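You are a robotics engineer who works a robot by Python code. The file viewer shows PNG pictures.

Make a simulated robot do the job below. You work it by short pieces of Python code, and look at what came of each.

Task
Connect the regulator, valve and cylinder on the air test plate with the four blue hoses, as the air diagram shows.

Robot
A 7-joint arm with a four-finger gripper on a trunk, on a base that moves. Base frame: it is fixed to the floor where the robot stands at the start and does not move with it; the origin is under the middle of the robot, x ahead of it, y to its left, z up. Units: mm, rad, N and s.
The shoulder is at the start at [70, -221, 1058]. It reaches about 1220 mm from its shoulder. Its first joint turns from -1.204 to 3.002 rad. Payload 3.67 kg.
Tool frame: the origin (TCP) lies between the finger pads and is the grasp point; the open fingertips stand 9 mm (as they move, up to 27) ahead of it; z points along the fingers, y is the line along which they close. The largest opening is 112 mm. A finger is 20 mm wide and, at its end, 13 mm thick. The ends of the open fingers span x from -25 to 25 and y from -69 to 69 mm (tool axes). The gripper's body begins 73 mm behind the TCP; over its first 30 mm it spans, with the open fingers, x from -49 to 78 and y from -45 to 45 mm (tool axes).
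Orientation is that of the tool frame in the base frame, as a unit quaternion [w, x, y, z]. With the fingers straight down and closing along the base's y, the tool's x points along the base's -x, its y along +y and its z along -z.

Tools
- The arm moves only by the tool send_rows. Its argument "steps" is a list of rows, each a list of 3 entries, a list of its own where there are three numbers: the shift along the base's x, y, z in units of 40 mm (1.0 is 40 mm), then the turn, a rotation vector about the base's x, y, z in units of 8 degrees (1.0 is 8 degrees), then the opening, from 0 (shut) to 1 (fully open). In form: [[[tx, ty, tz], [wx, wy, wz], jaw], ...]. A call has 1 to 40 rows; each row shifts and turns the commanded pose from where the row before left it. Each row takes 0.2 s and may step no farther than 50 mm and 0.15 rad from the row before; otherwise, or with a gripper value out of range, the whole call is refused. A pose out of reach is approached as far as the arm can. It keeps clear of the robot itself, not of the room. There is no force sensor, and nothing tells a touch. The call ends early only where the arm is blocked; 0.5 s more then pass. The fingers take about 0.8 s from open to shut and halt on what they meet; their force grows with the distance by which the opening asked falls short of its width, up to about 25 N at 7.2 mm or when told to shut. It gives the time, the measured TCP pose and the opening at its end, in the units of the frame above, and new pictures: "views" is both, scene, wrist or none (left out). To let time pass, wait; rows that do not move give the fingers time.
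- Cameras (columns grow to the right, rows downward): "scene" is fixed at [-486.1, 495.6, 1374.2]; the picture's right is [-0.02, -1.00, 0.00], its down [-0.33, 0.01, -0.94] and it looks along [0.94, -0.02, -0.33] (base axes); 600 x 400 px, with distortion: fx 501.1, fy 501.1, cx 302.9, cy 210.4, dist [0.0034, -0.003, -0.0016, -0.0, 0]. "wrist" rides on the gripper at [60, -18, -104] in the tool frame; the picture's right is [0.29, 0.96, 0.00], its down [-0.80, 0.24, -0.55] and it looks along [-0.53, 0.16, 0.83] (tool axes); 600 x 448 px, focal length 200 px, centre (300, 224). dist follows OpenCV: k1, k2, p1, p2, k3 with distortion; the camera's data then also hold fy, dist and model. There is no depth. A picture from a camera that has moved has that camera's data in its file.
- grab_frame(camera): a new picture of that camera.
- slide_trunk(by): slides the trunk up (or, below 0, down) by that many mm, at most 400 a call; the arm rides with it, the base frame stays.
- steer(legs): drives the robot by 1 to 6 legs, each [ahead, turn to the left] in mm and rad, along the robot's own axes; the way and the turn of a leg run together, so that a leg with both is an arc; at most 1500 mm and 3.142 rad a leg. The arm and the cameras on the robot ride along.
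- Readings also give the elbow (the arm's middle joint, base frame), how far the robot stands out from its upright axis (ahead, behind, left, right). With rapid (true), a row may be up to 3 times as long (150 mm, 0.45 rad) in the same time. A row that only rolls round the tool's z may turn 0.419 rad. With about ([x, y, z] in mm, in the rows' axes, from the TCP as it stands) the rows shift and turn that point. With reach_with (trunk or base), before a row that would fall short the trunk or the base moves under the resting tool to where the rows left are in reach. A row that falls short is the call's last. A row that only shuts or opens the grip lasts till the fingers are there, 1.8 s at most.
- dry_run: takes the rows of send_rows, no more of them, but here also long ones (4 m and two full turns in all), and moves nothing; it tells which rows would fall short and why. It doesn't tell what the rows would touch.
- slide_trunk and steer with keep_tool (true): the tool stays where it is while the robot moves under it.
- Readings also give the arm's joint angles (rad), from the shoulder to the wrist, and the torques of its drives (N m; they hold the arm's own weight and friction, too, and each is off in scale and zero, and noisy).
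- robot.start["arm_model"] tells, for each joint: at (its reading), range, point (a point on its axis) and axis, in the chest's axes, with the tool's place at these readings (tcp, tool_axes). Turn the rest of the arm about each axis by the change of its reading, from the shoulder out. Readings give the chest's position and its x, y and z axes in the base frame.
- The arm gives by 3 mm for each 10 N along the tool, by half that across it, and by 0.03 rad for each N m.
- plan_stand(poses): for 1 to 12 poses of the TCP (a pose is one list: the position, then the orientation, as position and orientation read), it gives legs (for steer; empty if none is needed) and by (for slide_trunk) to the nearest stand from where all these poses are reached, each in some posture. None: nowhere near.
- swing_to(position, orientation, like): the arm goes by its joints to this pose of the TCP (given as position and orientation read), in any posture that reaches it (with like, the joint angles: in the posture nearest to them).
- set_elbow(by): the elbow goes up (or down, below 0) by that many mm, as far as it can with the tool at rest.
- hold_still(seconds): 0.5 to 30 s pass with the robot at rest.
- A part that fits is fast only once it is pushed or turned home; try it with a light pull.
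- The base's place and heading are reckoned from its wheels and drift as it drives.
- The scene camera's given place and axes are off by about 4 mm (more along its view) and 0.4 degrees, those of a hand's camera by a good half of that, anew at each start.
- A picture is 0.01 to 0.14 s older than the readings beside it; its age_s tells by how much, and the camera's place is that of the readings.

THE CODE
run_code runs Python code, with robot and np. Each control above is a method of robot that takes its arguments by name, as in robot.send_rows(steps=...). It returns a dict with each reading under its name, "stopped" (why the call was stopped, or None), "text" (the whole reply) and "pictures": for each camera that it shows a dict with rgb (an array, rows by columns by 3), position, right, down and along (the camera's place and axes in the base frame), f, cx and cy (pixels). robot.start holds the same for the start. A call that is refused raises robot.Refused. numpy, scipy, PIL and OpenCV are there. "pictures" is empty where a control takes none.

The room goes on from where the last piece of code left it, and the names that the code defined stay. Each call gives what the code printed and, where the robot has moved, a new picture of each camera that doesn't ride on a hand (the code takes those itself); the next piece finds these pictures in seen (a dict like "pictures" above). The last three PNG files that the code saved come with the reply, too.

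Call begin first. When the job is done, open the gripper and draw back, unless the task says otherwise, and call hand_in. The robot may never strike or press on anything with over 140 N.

Request:
begin()

```text
The code runs in /workdir/runs/start0.
t: 0.0
position: [163.4, 409.6, 1242.7]
orientation: [0.001, 0.0, 1.0, 0.0]
finger_gap: 112.2
joint angles: [2.7, -0.251, 1.742, 1.585, 2.658, 1.41, -1.3]
joint torques: [14.07, 23.75, 8.21, -14.59, 0.29, -0.07, 0.02]
elbow: [276.1, -59.2, 1510.8]
trunk travel left (down, up): [-506.0, 334.0]
robot x, y, heading: [-0.1, 4.0, 0.001]
stands out: [363.0, 280.0, 487.0, 303.0]
chest position: [-0.4, 0.7, 1058.1]
chest axes: [[1.0, 0.0, -0.0001], [0.0, 1.0, 0.0], [0.0001, 0.0, 1.0]]
at 0 s; pictures: scene
```

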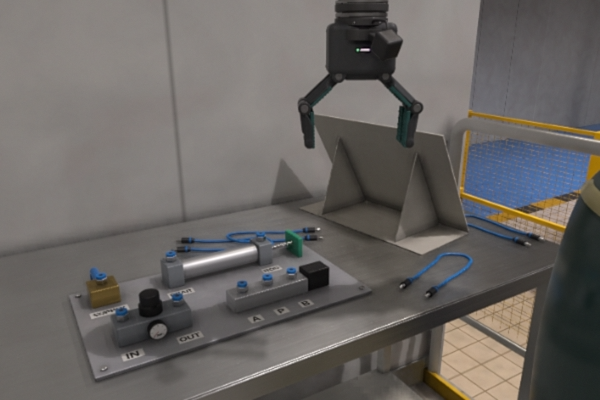

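```python
from PIL import Image
print({k:v for k,v in robot.start.items() if k not in('pictures',)})
r=robot.grab_frame(camera='wrist')
p=r['pictures']['wrist']
print({k:v for k,v in p.items() if k!='rgb'})
Image.fromarray(p['rgb']).resize((1200,896),Image.LANCZOS).save('w.png')
s=robot.start['pictures']['scene']
print({k:v for k,v in s.items() if k!='rgb'})
Image.fromarray(s['rgb']).resize((1800,1200),Image.LANCZOS).save('s.png')
```

```text
{'stopped': None, 'text': 't: 0.0\nposition: [163.4, 409.6, 1242.7]\norientation: [0.001, 0.0, 1.0, 0.0]\nfinger_gap: 112.2\njoint angles: [2.7, -0.251, 1.742, 1.585, 2.658, 1.41, -1.3]\njoint torques: [14.07, 23.75, 8.21, -14.59, 0.29, -0.07, 0.02]\nelbow: [276.1, -59.2, 1510.8]\ntrunk travel left (down, up): [-506.0, 334.0]\nrobot x, y, heading: [-0.1, 4.0, 0.001]\nstands out: [363.0, 280.0, 487.0, 303.0]\nchest position: [-0.4, 0.7, 1058.1]\nchest axes: [[1.0, 0.0, -0.0001], [0.0, 1.0, 0.0], [0.0001, 0.0, 1.0]]', 't': 0.0, 'position': [163.4, 409.6, 1242.7], 'orientation': [0.001, 0.0, 1.0, 0.0], 'finger_gap': 112.2, 'joint angles': [2.7, -0.251, 1.742, 1.585, 2.658, 1.41, -1.3], 'joint torques': [14.07, 23.75, 8.21, -14.59, 0.29, -0.07, 0.02], 'elbow': [276.1, -59.2, 1510.8], 'trunk travel left (down, up)': [-506.0, 334.0], 'robot x, y, heading': [-0.1, 4.0, 0.001], 'stands out': [363.0, 280.0, 487.0, 303.0], 'chest position': [-0.4, 0.7, 1058.1], 'chest axes': [[1.0, 0.0, -0.0001], [0.0, 1.0, 0.0], [0.0001, 0.0, 1.0]], 'arm_model': {'at': [2.70072, -0.25045, 1.74149, 1.58406, 2.65831, 1.4097, -1.30079], 'range': [[-1.15192, 2.96706], [-0.40143, 2.56563], [-2.56563, 2.56563], [0.03491, 2.51327], [-2.86234, 2.86234], [-2.00713, 2.00713], [-3.00197, 3.00197]], 'point': [[69.9, -136.2, 0.1], [69.9, -221.5, 0.1], [134.4, -182.8, 136.8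], [275.5, -57.7, 450.3], [250.0, 97.9, 457.6], [164.1, 408.4, 405.4], [164.1, 408.5, 350.4]], 'axis': [[0.0, -1.0, 0.0], [0.9044, 0.0, -0.4267], [0.4134, 0.2478, 0.8762], [-0.8733, -0.1645, 0.4586], [-0.2633, 0.9513, -0.1601], [-0.9638, -0.2667, -0.0001], [0.0, 0.0003, -1.0]], 'slides': [False, False, False, False, False, False, False], 'tcp': [164.1, 408.5, 183.9], 'tool_axes': [[-1.0, 0.0001, 0.0], [0.0001, 1.0, 0.0003], [0.0, 0.0003, -1.0]]}}
{'position': array([ 101.6,  389.6, 1347. ]), 'right': array([-0.2879,  0.9576,  0.001 ]), 'down': array([0.7966, 0.2389, 0.5553]), 'along': array([ 0.5315,  0.1607, -0.8316]), 'f': 199.7, 'cx': 300.0, 'cy': 224.0, 'age_s': 0.037}
{'position': array([-486.1,  495.6, 1374.2]), 'right': array([-0.018 , -0.9998,  0.    ]), 'down': array([-0.3332,  0.006 , -0.9429]), 'along': array([ 0.9427, -0.017 , -0.3332]), 'f': 501.1, 'cx': 302.9, 'cy': 210.4, 'fy': 501.1, 'dist': array([ 0.0034, -0.003 , -0.0016, -0.    ,  0.    ]), 'model': 'radial', 'age_s': 0.102}
at 0 s; pictures: w.png, s.png
```

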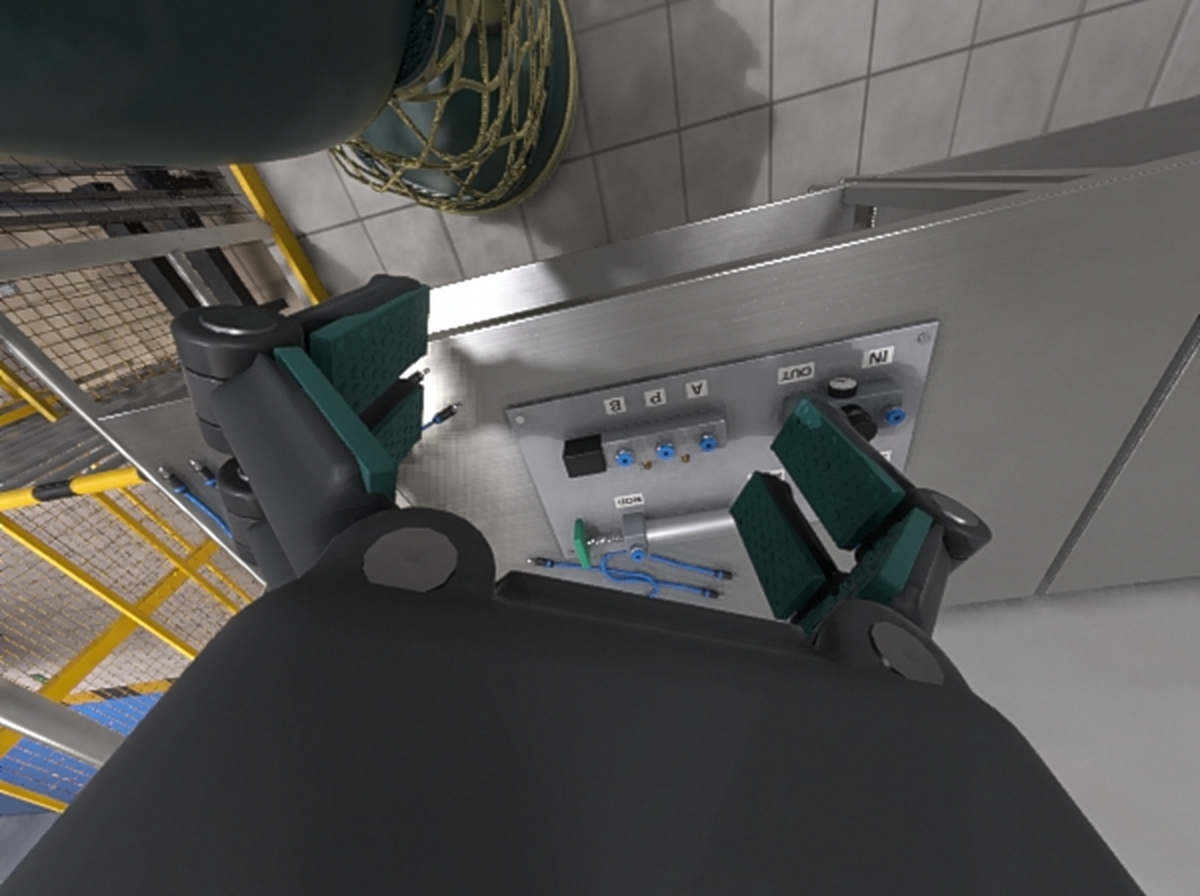

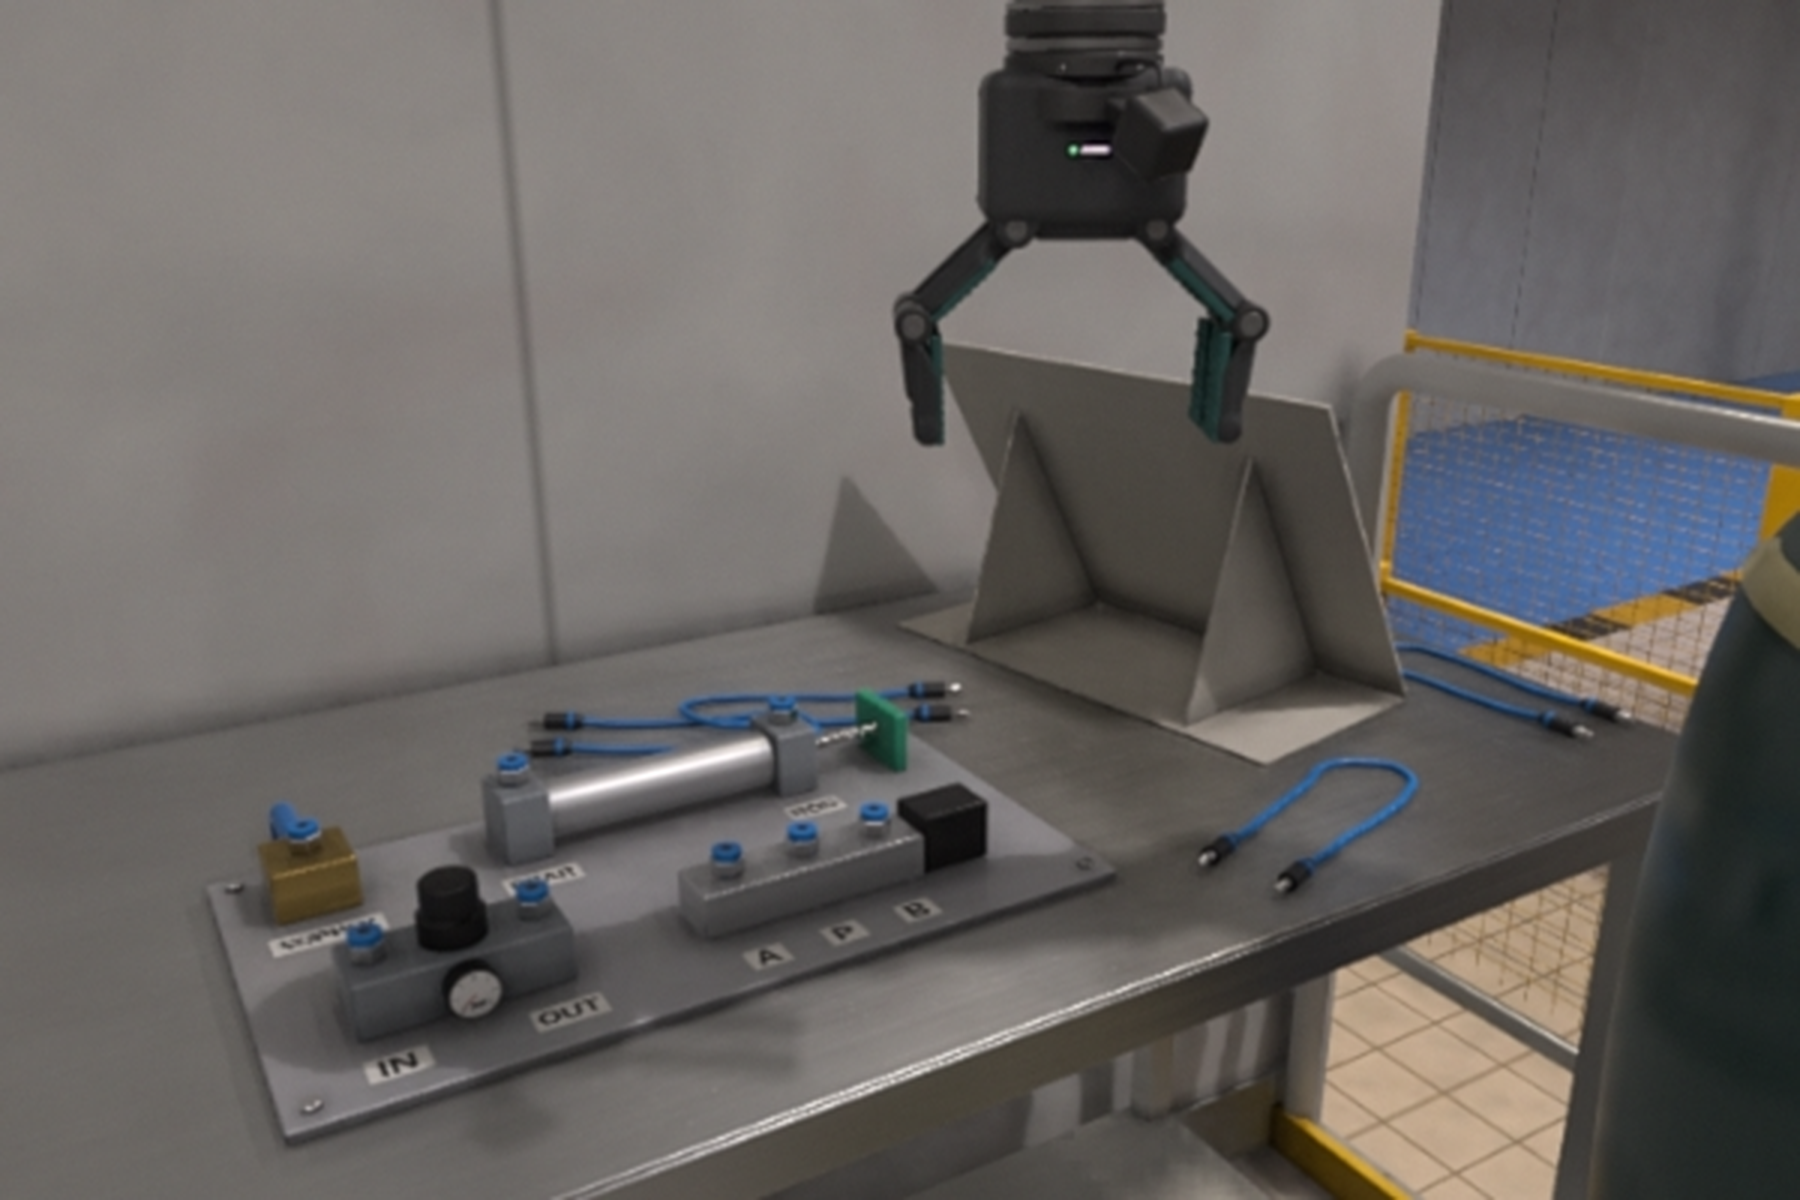

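```python
import cv2, json, pickle
from scipy.spatial.transform import Rotation as Rot
np.set_printoptions(precision=2,suppress=True,linewidth=150)
def ray(p,u,v):
    if 'dist' in p:
        K=np.array([[p['f'],0,p['cx']],[0,p.get('fy',p['f']),p['cy']],[0,0,1]])
        x,y=cv2.undistortPoints(np.array([[[u,v]]],float),K,np.array(p['dist'],float))[0,0]
    else:
        x,y=(u-p['cx'])/p['f'],(v-p['cy'])/p['f']
    d=np.array(p['along'])+x*np.array(p['right'])+y*np.array(p['down'])
    return np.array(p['position'],float),d/np.linalg.norm(d)
def proj(p,X):
    d=np.array(X,float)-p['position']
    z=d@p['along']; x=d@p['right']/z; y=d@p['down']/z
    if 'dist' in p:
        k1,k2,p1,p2,k3=p['dist']; r2=x*x+y*y; k=1+k1*r2+k2*r2*r2+k3*r2**3
        x,y=x*k+2*p1*x*y+p2*(r2+2*x*x), y*k+p1*(r2+2*y*y)+2*p2*x*y
    return np.stack([p['cx']+p['f']*x,p['cy']+p.get('fy',p['f'])*y],-1)
def tri(obs):
    A=np.zeros((3,3));b=np.zeros(3);R=[ray(*o) for o in obs]
    for o,d in R:
        M=np.eye(3)-np.outer(d,d);A+=M;b+=M@o
    X=np.linalg.solve(A,b)
    return X,[round(float(np.linalg.norm(np.cross(X-o,d))),2) for o,d in R]
def onz(p,u,v,z):
    o,d=ray(p,u,v);return o+d*(z-o[2])/d[2]
S0=s;W0=p
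for n,a,b in [('A',(726,853),(709,441)),('P',(802,833),(666,450)),('B',(874,813),(625,457)),('IN',(364,937),(896,415)),('ROD',(781,706),(637,552)),('c1',(290,1140),(939,322)),('c2',(1113,875),(506,408)),('h1',(1205,862),(458,405)),('h2',(1282,888),(425,372))]:
    print(n,tri([(S0,a[0]/3,a[1]/3),(W0,b[0]/2,b[1]/2)]))
```

```text
A (array([307.55, 587.18, 954.26]), [2.24, 2.24])
P (array([334.11, 543.76, 953.65]), [2.09, 2.09])
B (array([356.39, 499.88, 955.76]), [2.28, 2.28])
IN (array([214.52, 770.47, 955.83]), [0.98, 0.98])
ROD (array([495.56, 564.78, 969.66]), [3.73, 3.73])
c1 (array([117.07, 782.35, 904.95]), [1.46, 1.46])
c2 (array([357.04, 348.53, 911.34]), [2.46, 2.46])
h1 (array([367.35, 290.33, 914.69]), [0.35, 0.35])
h2 (array([335.79, 248.93, 913.08]), [0.16, 0.16])
at 0 s; pictures: none, as the robot has not moved
```

```python
for n,a in dict(edge1=(560,1196),edge2=(1680,785),wall1=(0,770),wall2=(900,605),st1=(900,625),st2=(1263,763),st3=(1405,695),h3a=(1625,717),h3b=(1590,733),h3c=(1410,650),h1=(960,687),h1b=(968,713),h2=(530,722),h2b=(515,750),h4=(1370,762),rend=(1690,735),rend2=(1400,600)).items():
    print(n,onz(S0,a[0]/3,a[1]/3,905))
for n,a in dict(e1=(100,415),e2=(1200,160),w1=(945,607),w2=(1200,578),e3=(265,585),h3a=(163,470),h3b=(195,462)).items():
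    print(n,onz(W0,a[0]/2,a[1]/2,905))
for z in (1050,1080,1100,1120):
  print(z,onz(S0,945/3,345/3,z),onz(S0,1330/3,405/3,z))
```

```text
edge1 [ 74.16 643.81 905.  ]
edge2 [495.03 -81.74 905.  ]
wall1 [ 542.71 1150.8   905.  ]
wall2 [918.99 478.83 905.  ]
st1 [859.16 479.59 905.  ]
st2 [539.46 211.21 905.  ]
st3 [673.23  59.86 905.  ]
h3a [ 622.27 -101.39  905.  ]
h3b [590.68 -58.85 905.  ]
h3c [781.49  19.51 905.  ]
h1 [698.62 430.74 905.  ]
h1b [641.2  427.12 905.  ]
h2 [628.52 778.41 905.  ]
h2b [573.55 777.83 905.  ]
h4 [539.67 130.46 905.  ]
rend [ 585.09 -135.14  905.  ]
rend2 [924.9  -18.37 905.  ]
e1 [ 517.12 -142.49  905.  ]
e2 [-69.17 902.17 905.  ]
w1 [ 536.54 1174.73  905.  ]
w2 [ 345.48 1531.11  905.  ]
e3 [821.94   3.65 905.  ]
h3a [592.24 -91.96 905.  ]
h3b [564.37 -46.31 905.  ]
1050 [1632.67  406.55 1050.  ] [1185.27   -8.45 1050.  ]
1080 [1436.6   414.79 1080.  ] [1030.61   38.19 1080.  ]
1100 [1305.9   420.28 1100.  ] [ 927.5    69.28 1100.  ]
1120 [1175.19  425.78 1120.  ] [ 824.39  100.38 1120.  ]
at 0 s; pictures: none, as the robot has not moved
```

```python
U=np.array([0.484,-0.875,0]);V=np.array([0.875,0.484,0]);Z=np.array([0,0,1.])
def uv(X): X=np.array(X);return np.array([X@U,X@V,X[2]])
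def xy(u,v,z): return u*U+v*V+z*Z
def q2R(q): return Rot.from_quat([q[1],q[2],q[3],q[0]]).as_matrix()
def R2q(R): q=Rot.from_matrix(R).as_quat();return [float(q[3]),float(q[0]),float(q[1]),float(q[2])]
def nrm(a): a=np.array(a,float);return a/np.linalg.norm(a)
def Rzx(z,x):
    z=nrm(z);x=np.array(x,float);x=nrm(x-z*(x@z));return np.stack([x,np.cross(z,x),z],1)
class St: pass
st=St();st.jaw=1.0
def upd(r):
    st.r=r;st.p=np.array(r['position'],float);st.R=q2R(r['orientation']);st.gap=r['finger_gap'];st.q=np.array(r['joint angles']);st.tq=np.array(r['joint torques'])
    if r.get('stopped'): print('STOPPED',r['stopped'])
    return r
upd(robot.start)
def rows_to(p0,R0,p1,R1,jaw,step=30,astep=0.12):
    dp=np.array(p1,float)-p0;rv=Rot.from_matrix(R1@R0.T).as_rotvec()
    n=int(max(1,np.ceil(np.linalg.norm(dp)/step),np.ceil(np.linalg.norm(rv)/astep)))
    return [[list(map(float,dp/n/40)),list(map(float,rv/n/np.radians(8))),float(jaw)] for _ in range(n)]
def move(p1=None,R1=None,jaw=None,step=30,astep=0.12,**kw):
    if p1 is None:p1=st.p
    if R1 is None:R1=st.R
    if jaw is not None: st.jaw=jaw
    rows=rows_to(st.p,st.R,p1,R1,st.jaw,step,astep)
    for i in range(0,len(rows),40):
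        r=upd(robot.send_rows(steps=rows[i:i+40],**kw))
        if r['stopped']:break
    e=st.p-np.array(p1);ea=Rot.from_matrix(st.R@R1.T).as_rotvec()
    if np.linalg.norm(e)>2.5 or np.linalg.norm(ea)>0.02: print('move err',e,ea)
    return r
def dry(p1,R1,p0=None,R0=None):
    rows=rows_to(st.p,st.R,p1,R1,st.jaw,100,0.3)
    return robot.dry_run(steps=rows)['text']
PICS={}
def snap(name,cam='wrist',save=True,sc=2):
    r=robot.grab_frame(camera=cam);p=dict(r['pictures'][cam]);p['tp']=st.p.copy();p['tR']=st.R.copy();p['gap']=st.gap;PICS[name]=p
    if save:
        h,w=p['rgb'].shape[:2];Image.fromarray(p['rgb']).resize((w*sc,h*sc),Image.LANCZOS).save(name+'.png')
    return p
print(tri([(S0,1780/3,440/3),(W0,20/2,335/2)]))
Rv=Rzx([0,0,-1],[0.3,-0.95,0])
print(dry([600,200,1330],Rzx([0,0,-1],[-1,0,0])))
print(dry([750,100,1300],Rv))
```

```text
(array([ 232.81,   97.3 , 1184.48]), [50.21, 50.21])
every row is in reach
would fall short: row 6, 7 (row 6: joint 6, 7 at its end (1 is at the shoulder); short by 80.0 mm and 0.227 rad; another posture of the arm reaches the last pose; with reach_with the robot looks for a place from which the rows are in reach)
at 0 s; pictures: scene
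```

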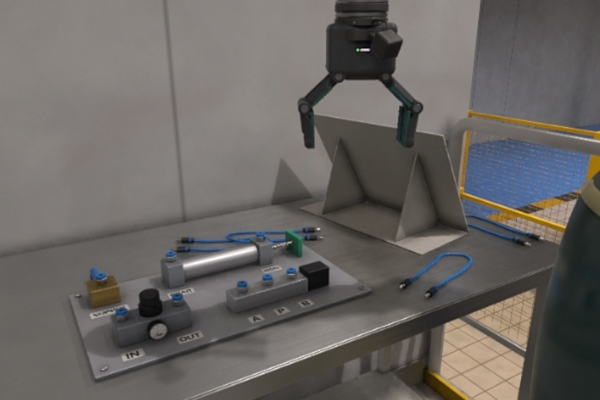

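```python
Rd=Rzx([0,0,-1],[-1,0,0])
move([400,400,1300],Rd);snap('o1');print(st.q,st.r['elbow'])
move([560,120,1330],Rd);snap('o2');print(st.q,st.r['elbow'])
```

```text
move err [ 2.4 -0.9  0.2] [0. 0. 0.]
[ 2.44 -0.21  1.66  1.29  2.42  1.68 -1.54] [389.0, -76.1, 1442.6]
move err [-0.5 -3.3 -1.4] [0. 0. 0.]
[ 2.34  0.28  1.6   1.53  2.32  1.81 -1.78] [437.6, -328.5, 1413.6]
at 5 s; pictures: scene, o1.png, o2.png
```

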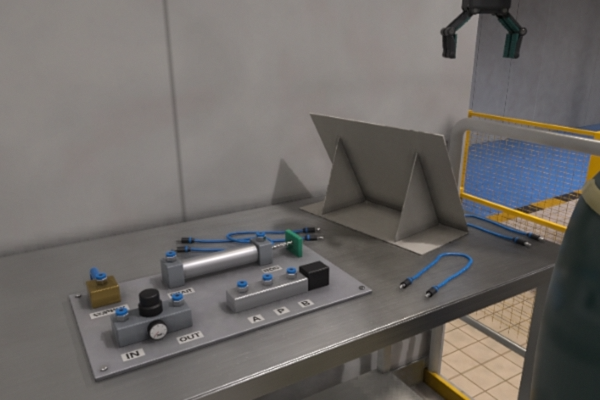

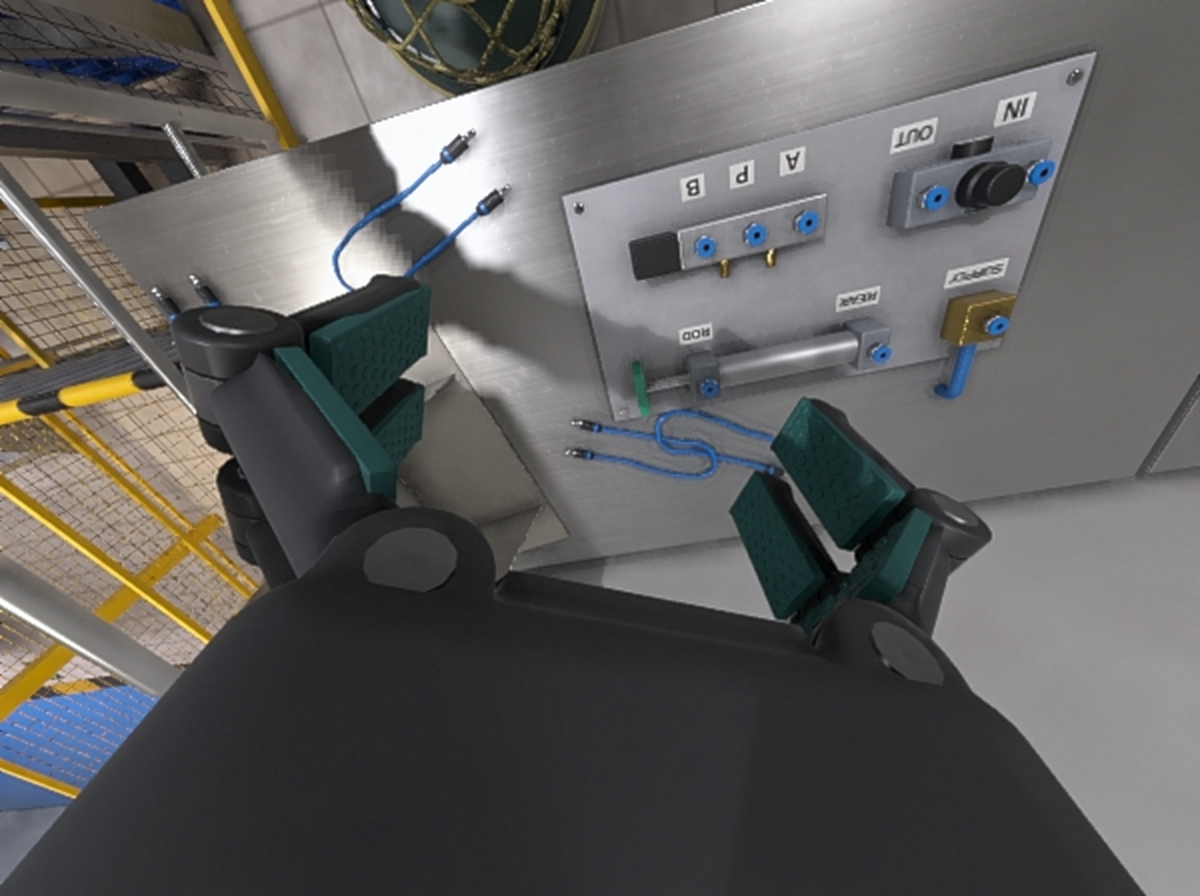

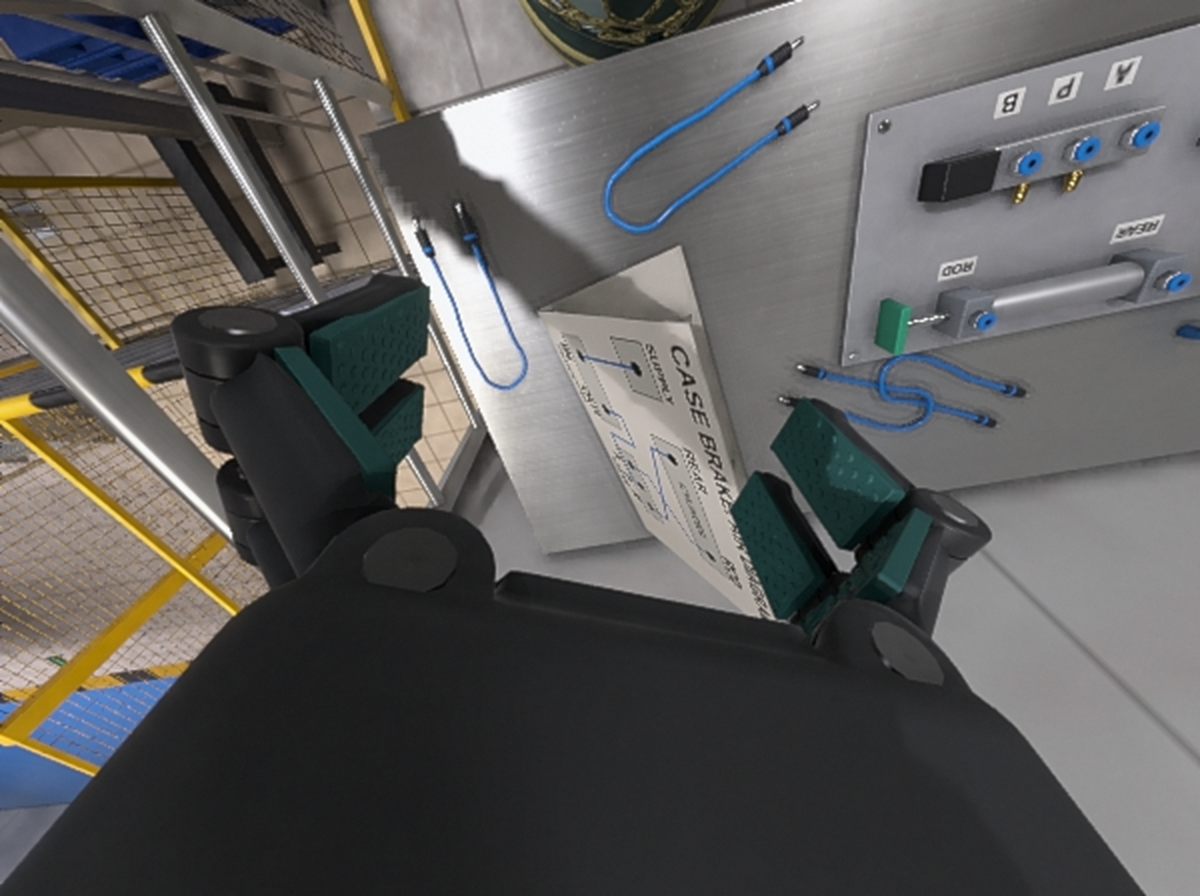

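```python
def plane(p,a,b):
    o,d1=ray(p,*a);_,d2=ray(p,*b);n=nrm(np.cross(d1,d2));return o,n
def hit(p,a,pl):
    o,d=ray(p,*a);return o+d*((pl[0]-o)@pl[1])/(d@pl[1])
pl=plane(PICS['o2'],(0,275/2),(220/2,505/2))
for a in [(1420,372),(1600,403),(1800,440)]:
    X=hit(S0,(a[0]/3,a[1]/3),pl);print(X,uv(X))
X=tri([(S0,1330/3,405/3),(PICS['o2'],692/2,322/2)]);print(X,uv(X[0]))
X=tri([(S0,1405/3,695/3),(PICS['o2'],539/2,312/2)]);print(X,uv(X[0]))
X=tri([(S0,1263/3,763/3),(PICS['o2'],680/2,246/2)]);print(X,uv(X[0]))
for a in [(362,135),(545,553),(1200,455)]:
    X=onz(PICS['o2'],a[0]/2,a[1]/2,905);print(X,uv(X))
AM=robot.start['arm_model']
def fk(q,chest=None,full=False):
    R=np.eye(3);t=np.zeros(3);pts=[];axs=[]
    for i in range(7):
        a=np.array(AM['axis'][i]);pt=np.array(AM['point'][i])
        pts.append(R@pt+t);axs.append(R@a)
        Ri=Rot.from_rotvec(nrm(a)*(q[i]-AM['at'][i])).as_matrix()
        t=R@(pt-Ri@pt)+t;R=R@Ri
    p=R@np.array(AM['tcp'])+t;Rt=R@np.array(AM['tool_axes']).T
    if chest is None: chest=(np.array(st.r['chest position']),np.array(st.r['chest axes']).T)
    c,C=chest
    if full: return C@p+c,C@Rt,np.array(pts)@C.T+c,np.array(axs)@C.T
    return C@p+c,C@Rt
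print(fk(st.q,full=True),st.p,st.R)
print(st.r['text'])
```

```text
[1151.27  -93.76 1092.49] [ 639.26  961.98 1092.49]
[ 941.49 -196.08 1097.94] [ 627.25  728.9  1097.94]
[ 764.48 -287.22 1099.51] [ 621.32  529.91 1099.51]
(array([ 553.13,  180.52, 1171.94]), [1.7, 1.7]) [ 109.76  571.37 1171.94]
(array([651.24,  66.99, 913.69]), [1.07, 1.07]) [256.59 602.25 913.69]
(array([530.57, 211.22, 908.16]), [2.43, 2.43]) [ 71.98 566.48 908.16]
[ 529.51 -148.54  905.  ] [386.26 391.43 905.  ]
[1093.94  170.67  905.  ] [ 380.13 1039.8   905.  ]
[ 567.57 1129.4   905.  ] [-713.52 1043.25  905.  ]
(array([ 559.1 ,  118.18, 1328.17]), array([[-1., -0., -0.],
       [-0.,  1.,  0.],
       [ 0.,  0., -1.]]), array([[  69.71, -135.49, 1058.08],
       [  69.72, -220.79, 1058.08],
       [ 177.93, -263.27, 1162.15],
       [ 436.83, -327.31, 1412.57],
       [ 492.98, -192.63, 1472.76],
       [ 559.17,  117.56, 1549.67],
       [ 559.19,  117.78, 1494.67]]), array([[ 0.  , -1.  ,  0.  ],
       [ 0.69,  0.  , -0.72],
       [ 0.69, -0.27,  0.67],
       [-0.7 , -0.03,  0.71],
       [ 0.2 ,  0.95,  0.24],
       [-0.98,  0.21,  0.  ],
       [-0.  ,  0.  , -1.  ]])) [ 559.5  116.7 1328.6] [[-1.  0.  0.]
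 [ 0.  1.  0.]
 [ 0.  0. -1.]]
t: 5.0
position: [559.5, 116.7, 1328.6]
orientation: [0.0, 0.0, 1.0, 0.002]
finger_gap: 112.2
joint angles: [2.337, 0.276, 1.6, 1.532, 2.316, 1.806, -1.782]
joint torques: [37.74, 0.71, 13.05, -10.2, 0.16, -0.01, -0.02]
elbow: [437.6, -328.5, 1413.6]
joints allow a turn about the tool's z of: [5.236, -1.396]
trunk travel left (down, up): [-506.0, 334.0]
robot x, y, heading: [-0.1, 4.0, 0.001]
stands out: [612.0, 280.0, 300.0, 404.0]
chest position: [-0.2, 0.7, 1058.0]
chest axes: [[1.0, 0.0001, -0.0003], [-0.0001, 1.0, 0.0], [0.0003, 0.0, 1.0]]
at 5 s; pictures: none, as the robot has not moved
```

```python
Rv=Rzx(-Z*np.cos(0.45)-U*np.sin(0.45)+0.1*V,-V)
pv=xy(340,690,1200)
print(pv,dry(xy(330,640,1330),Rd));move(xy(330,640,1330),Rd)
t=dry(pv,Rv);print(t)
if t.startswith('every'):
    move(pv,Rv);snap('d1',sc=3);print(st.q,st.r['elbow'])
```

```text
[ 768.31   36.46 1200.  ] every row is in reach
every row is in reach
move err [-3.11 -0.46 -2.5 ] [ 0. -0.  0.]
[ 2.01  0.46  1.57  1.4   2.28  1.52 -2.61] [506.2, -421.4, 1264.7]
at 9 s; pictures: scene, d1.png
```

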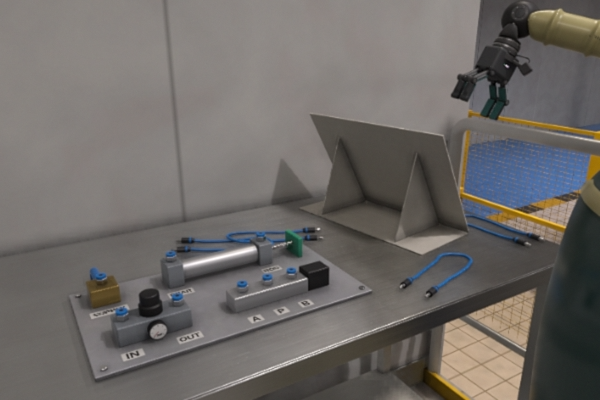

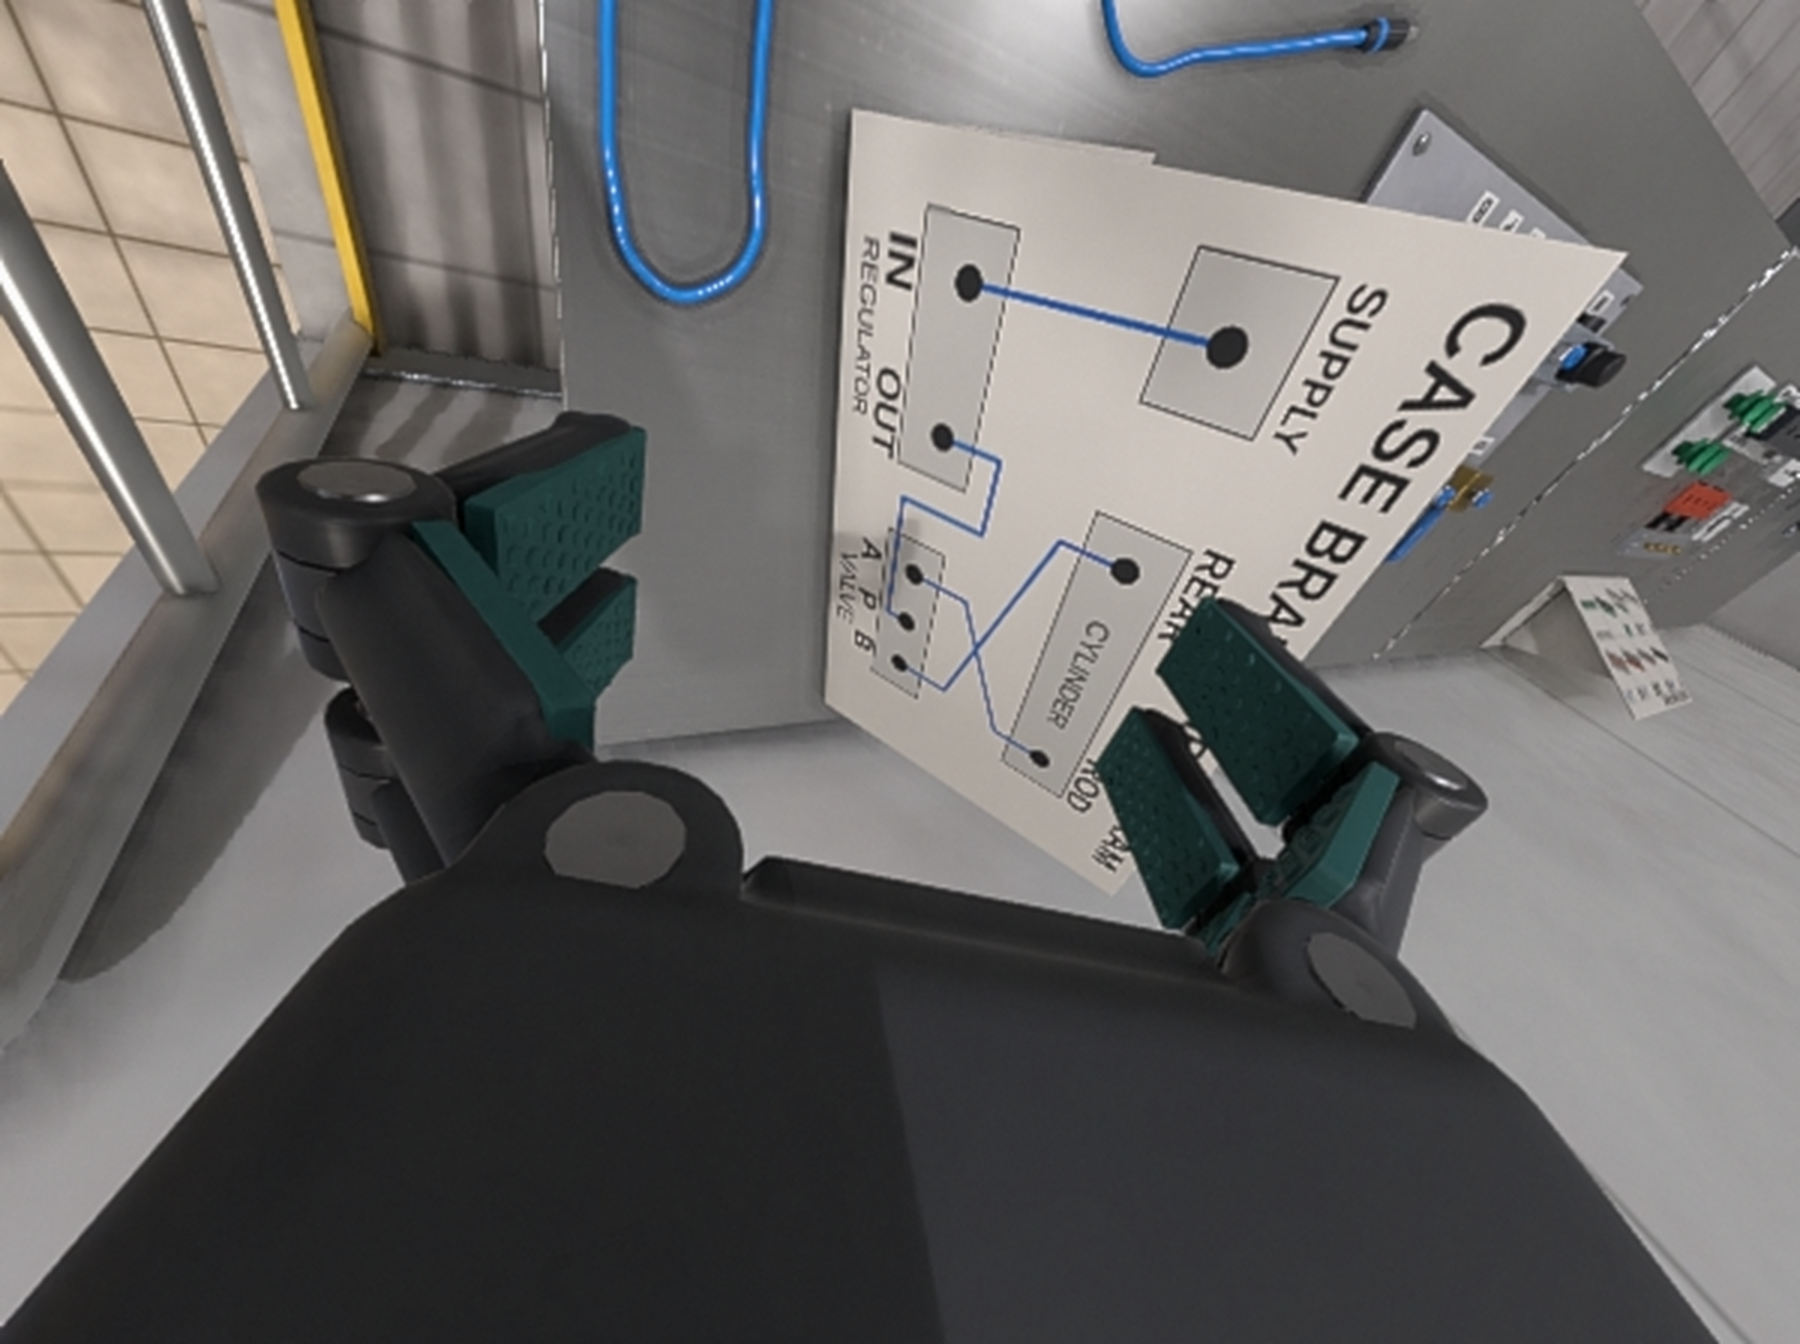

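```python
def crop(name,box,sc=6,out=None):
    p=PICS[name] if isinstance(name,str) else name
    im=Image.fromarray(p['rgb']).crop(box);im=im.resize((im.width*sc,im.height*sc),Image.BICUBIC);im.save((out or name+'_c')+'.png');return im
move(xy(330,800,1150),Rv);snap('d2',save=False)
crop('d2',(230,0,560,300),4).rotate(100,expand=True).save('d2_c.png')
move(xy(330,640,1200),Rd);
move(xy(320,520,1100),Rzx(-Z,-V));snap('h3a')
print(st.q)
```

```text
move err [0.98 1.89 1.8 ] [-0.    0.   -0.01]
move err [ 3.02 -1.58  0.9 ] [-0.   -0.    0.01]
[ 2.17  0.59  1.39  1.92  2.09  1.56 -2.37]
at 15 s; pictures: scene, d2_c.png, h3a.png
```

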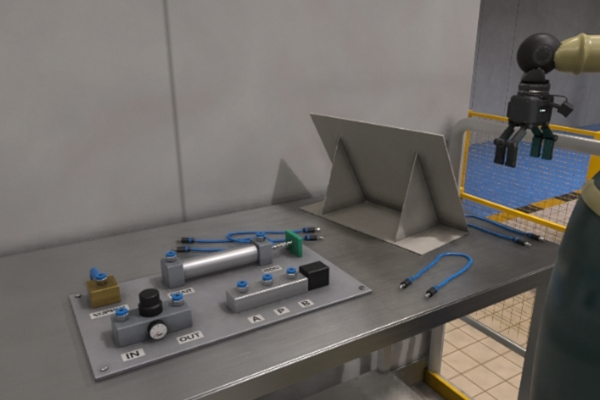

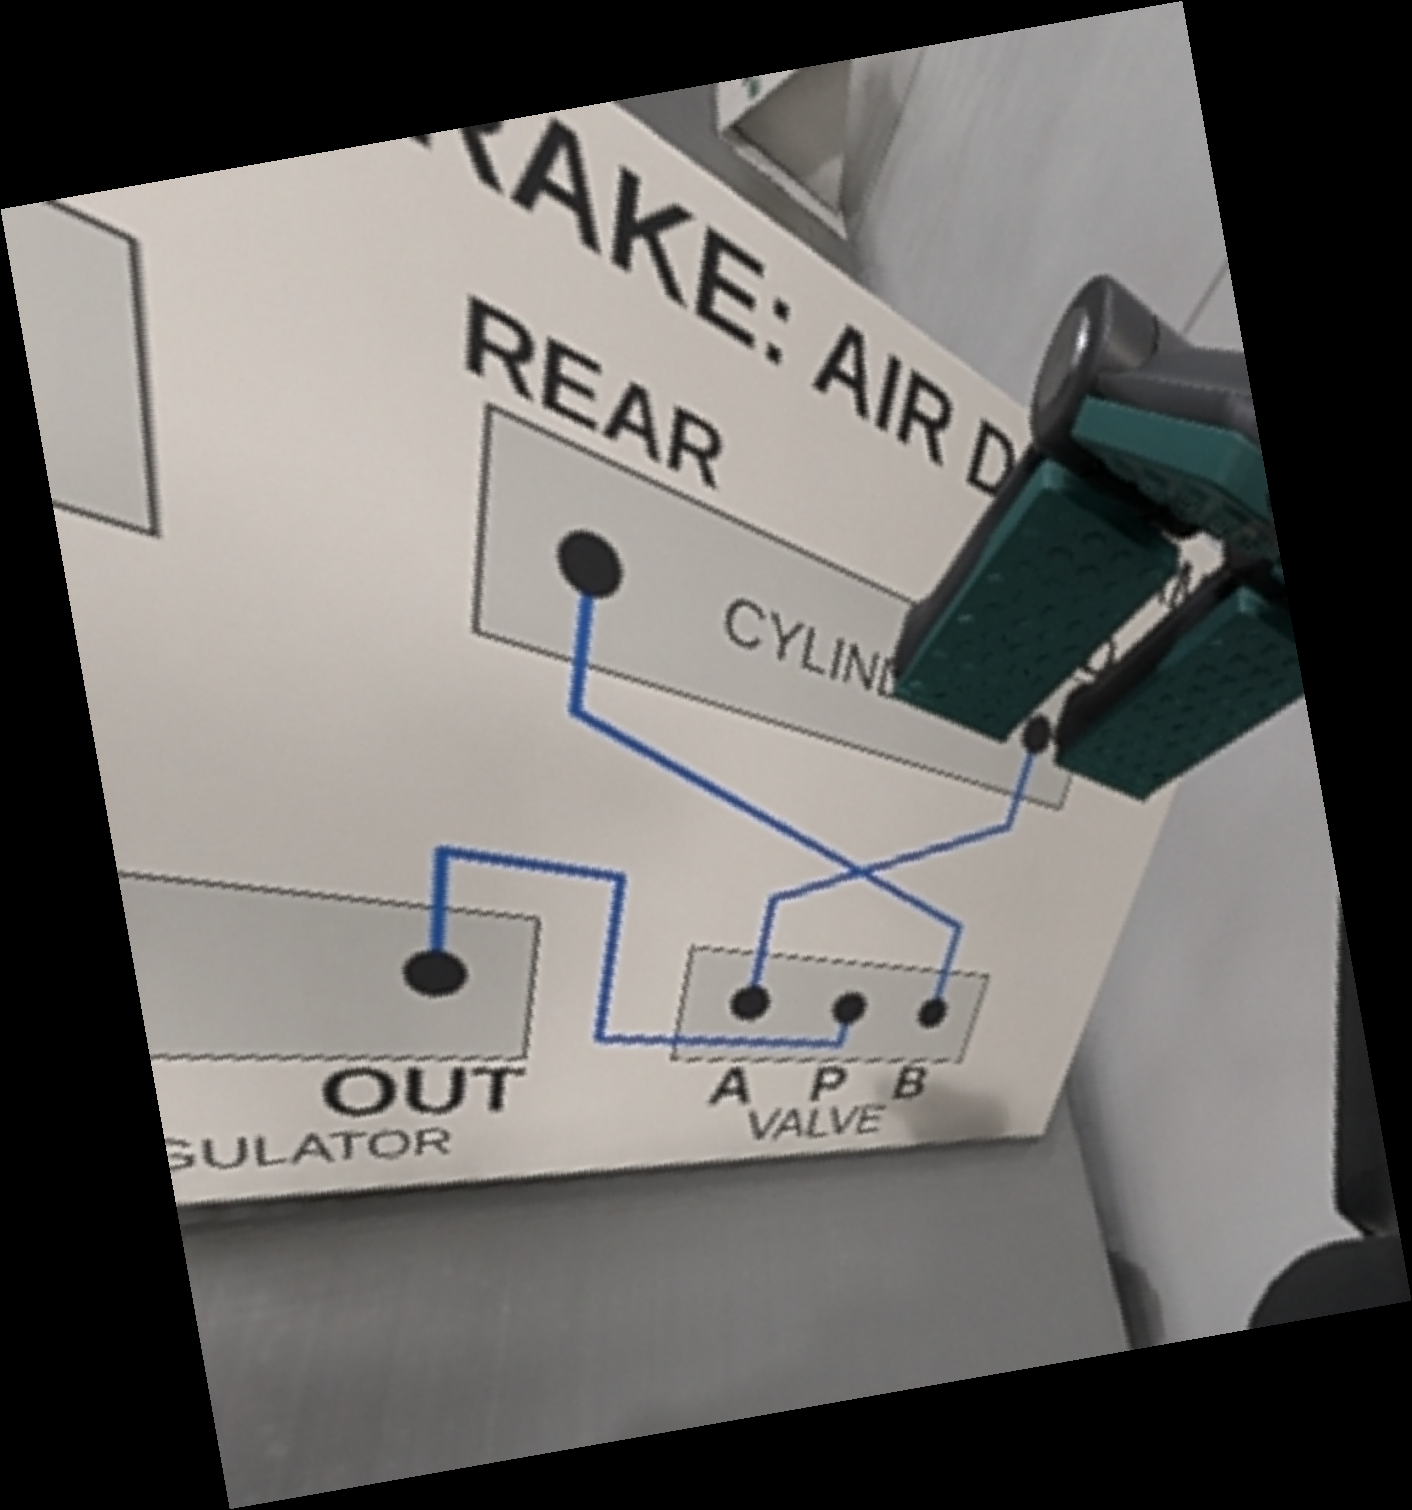

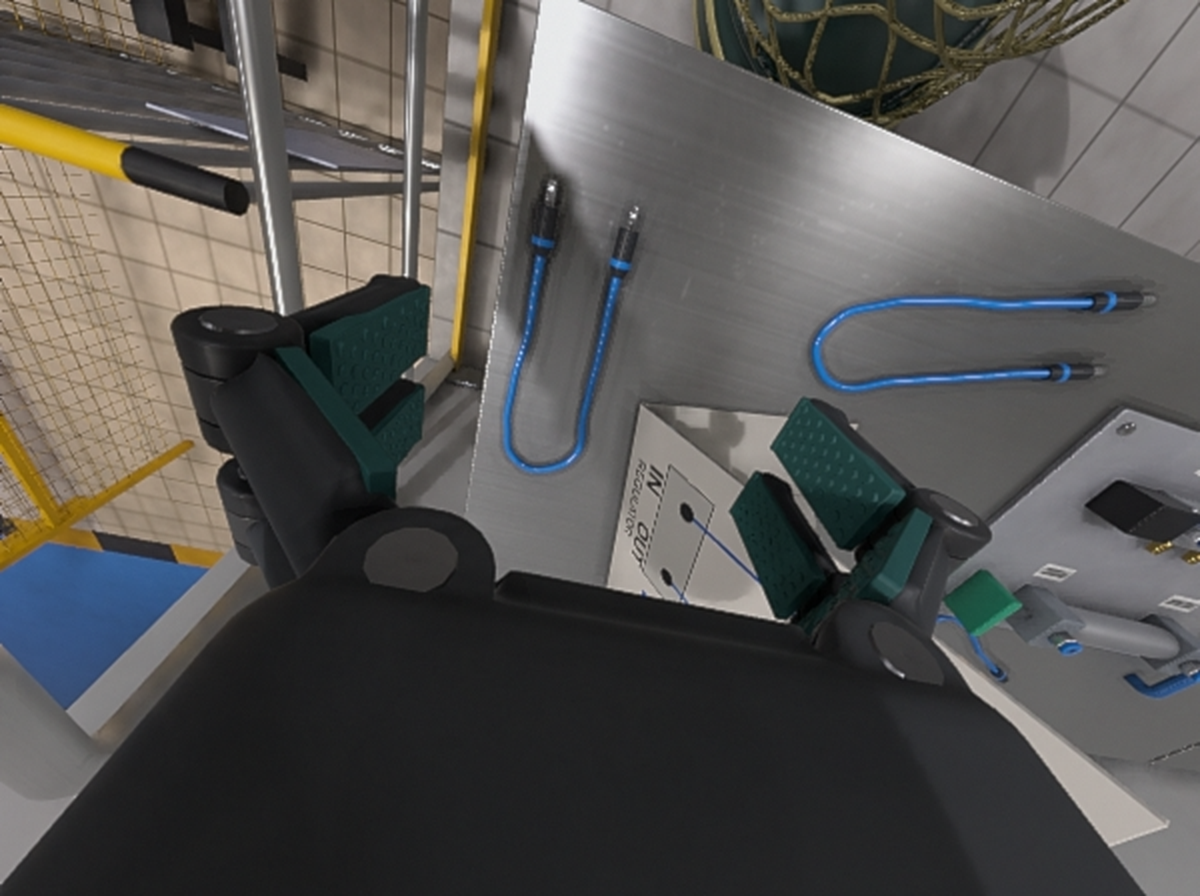

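```python
def ortho(p,z,u0,u1,v0,v1,res=2,grid=50,out=None,rot=None):
    if isinstance(p,str):p=PICS[p]
    us=np.arange(u0,u1,1/res);vs=np.arange(v1,v0,-1/res)
    uu,vv=np.meshgrid(us,vs);X=uu[...,None]*U+vv[...,None]*V+z*Z
    m=proj(p,X).astype(np.float32)-PIXOFF
    im=cv2.remap(p['rgb'],m[...,0],m[...,1],cv2.INTER_CUBIC).copy()
    if grid:
        for g in np.arange(np.ceil(u0/grid)*grid,u1,grid):
            x=int(round((g-u0)*res));cv2.line(im,(x,0),(x,12),(255,255,0),1);cv2.putText(im,str(int(g)),(x+2,24),0,0.45,(255,255,0),1)
            for h in np.arange(np.ceil(v0/grid)*grid,v1,grid):
                cv2.drawMarker(im,(x,int(round((v1-h)*res))),(255,255,0),cv2.MARKER_CROSS,5,1)
        for g in np.arange(np.ceil(v0/grid)*grid,v1,grid):
            y=int(round((v1-g)*res));cv2.line(im,(0,y),(12,y),(255,255,0),1);cv2.putText(im,str(int(g)),(14,y+4),0,0.45,(255,255,0),1)
    if out: Image.fromarray(im).save(out+'.png')
    return im
PIXOFF=0.5
print(st.p)
for i in range(3):
    upd(robot.send_rows(steps=[[[0,0,0],[0,0,0],1]]));print(st.p,st.r['t'])
for d in ([0.05,0,0],[0.05,0,0],[-0.05,0,0],[-0.05,0,0],[0,0.025,0],[0,0.025,0],[0,0,0.025],[0,0,-0.025]):
    upd(robot.send_rows(steps=[[d,[0,0,0],1]]));print(d,st.p,st.r['t'])
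ortho('h3a',910,-130,400,380,760,out='or1')
ortho('o1',910,-720,100,400,1000,res=1.5,out='or2')
```

```text
[ 612.9  -29.9 1100.9]
[ 612.8  -29.9 1100.9] 14.9
[ 612.8  -29.9 1100.9] 15.2
[ 612.8  -29.9 1100.9] 15.5
[0.05, 0, 0] [ 616.   -28.4 1099.3] 16.0
[0.05, 0, 0] [ 617.4  -29.2 1099.1] 16.7
[-0.05, 0, 0] [ 613.4  -29.4 1099.2] 17.1
[-0.05, 0, 0] [ 610.9  -29.1 1098.5] 17.6
[0, 0.025, 0] [ 610.9  -28.5 1099.3] 18.3
[0, 0.025, 0] [ 609.4  -27.2 1100.1] 19.0
[0, 0, 0.025] [ 610.8  -27.4 1100. ] 19.4
[0, 0, -0.025] [ 610.7  -27.3 1099.3] 19.8
at 20 s; pictures: scene, or1.png, or2.png
```

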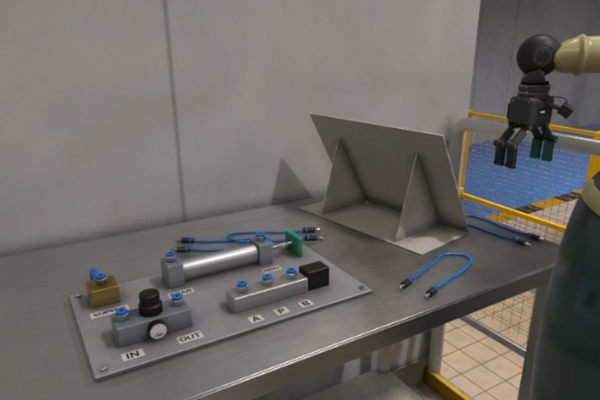

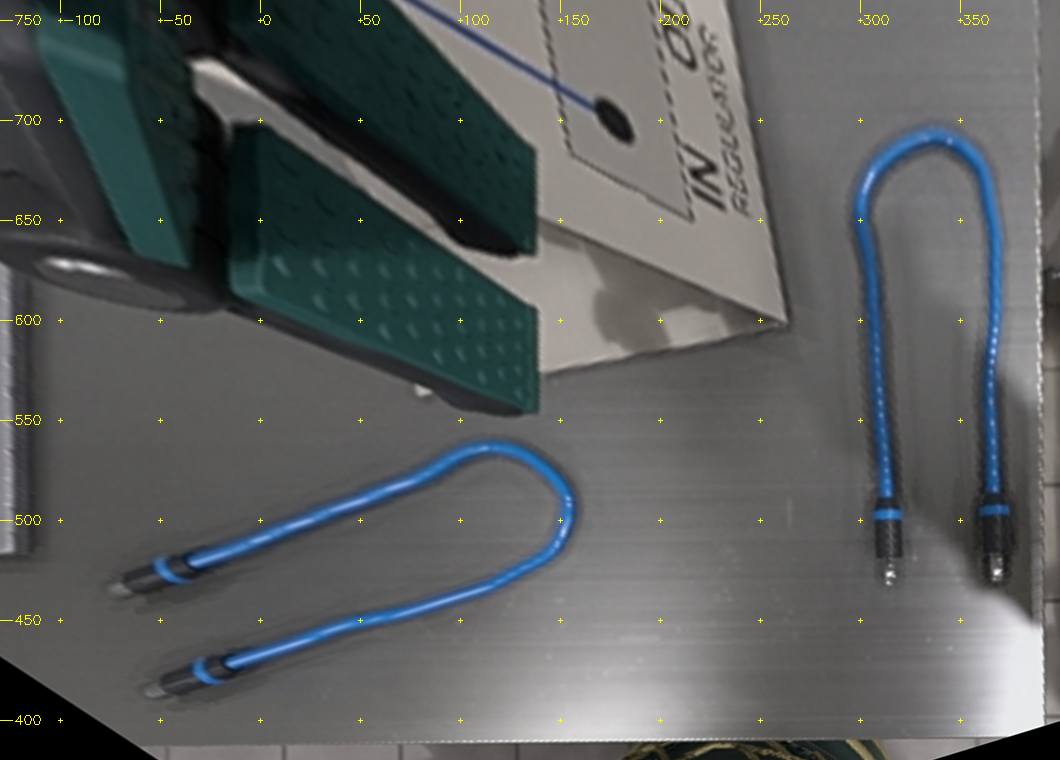

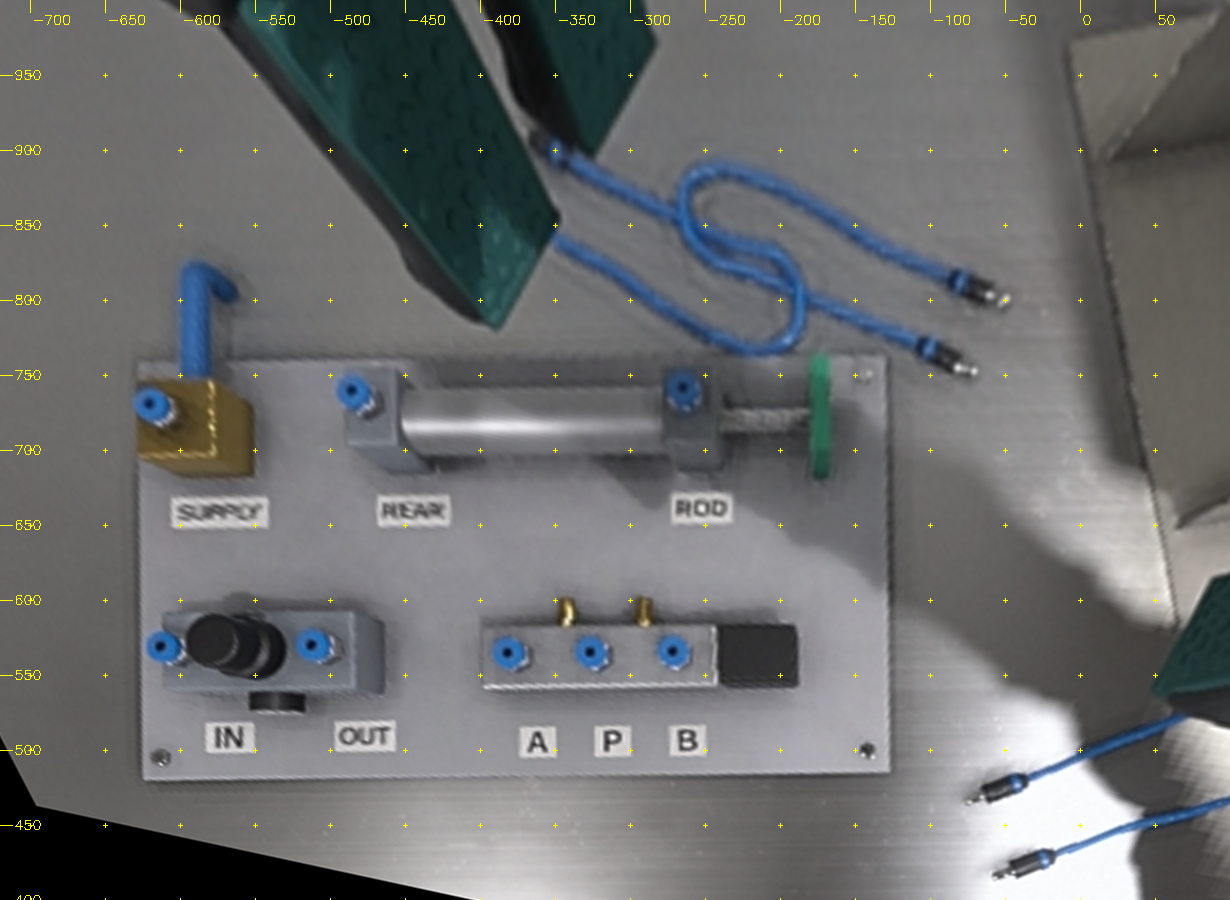

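```python
move(xy(200,430,1100),Rd)
move(xy(-20,440,1020),Rzx(-Z,-U))
snap('p1',save=False)
move(xy(-20,440,960),Rzx(-Z,-U));snap('p2');snap('sp2','scene',save=False)
ortho('p2',912,-100,20,390,510,res=8,grid=10,out='or1')
print(st.q)
```

```text
move err [ 2.98 -0.56  0.1 ] [ 0. -0.  0.]
move err [-3.12 -0.86  0.4 ] [ 0. -0. -0.]
[ 2.5  -0.06  1.2   2.11  2.37  0.88 -0.39]
at 25 s; pictures: scene, p2.png, or1.png
```

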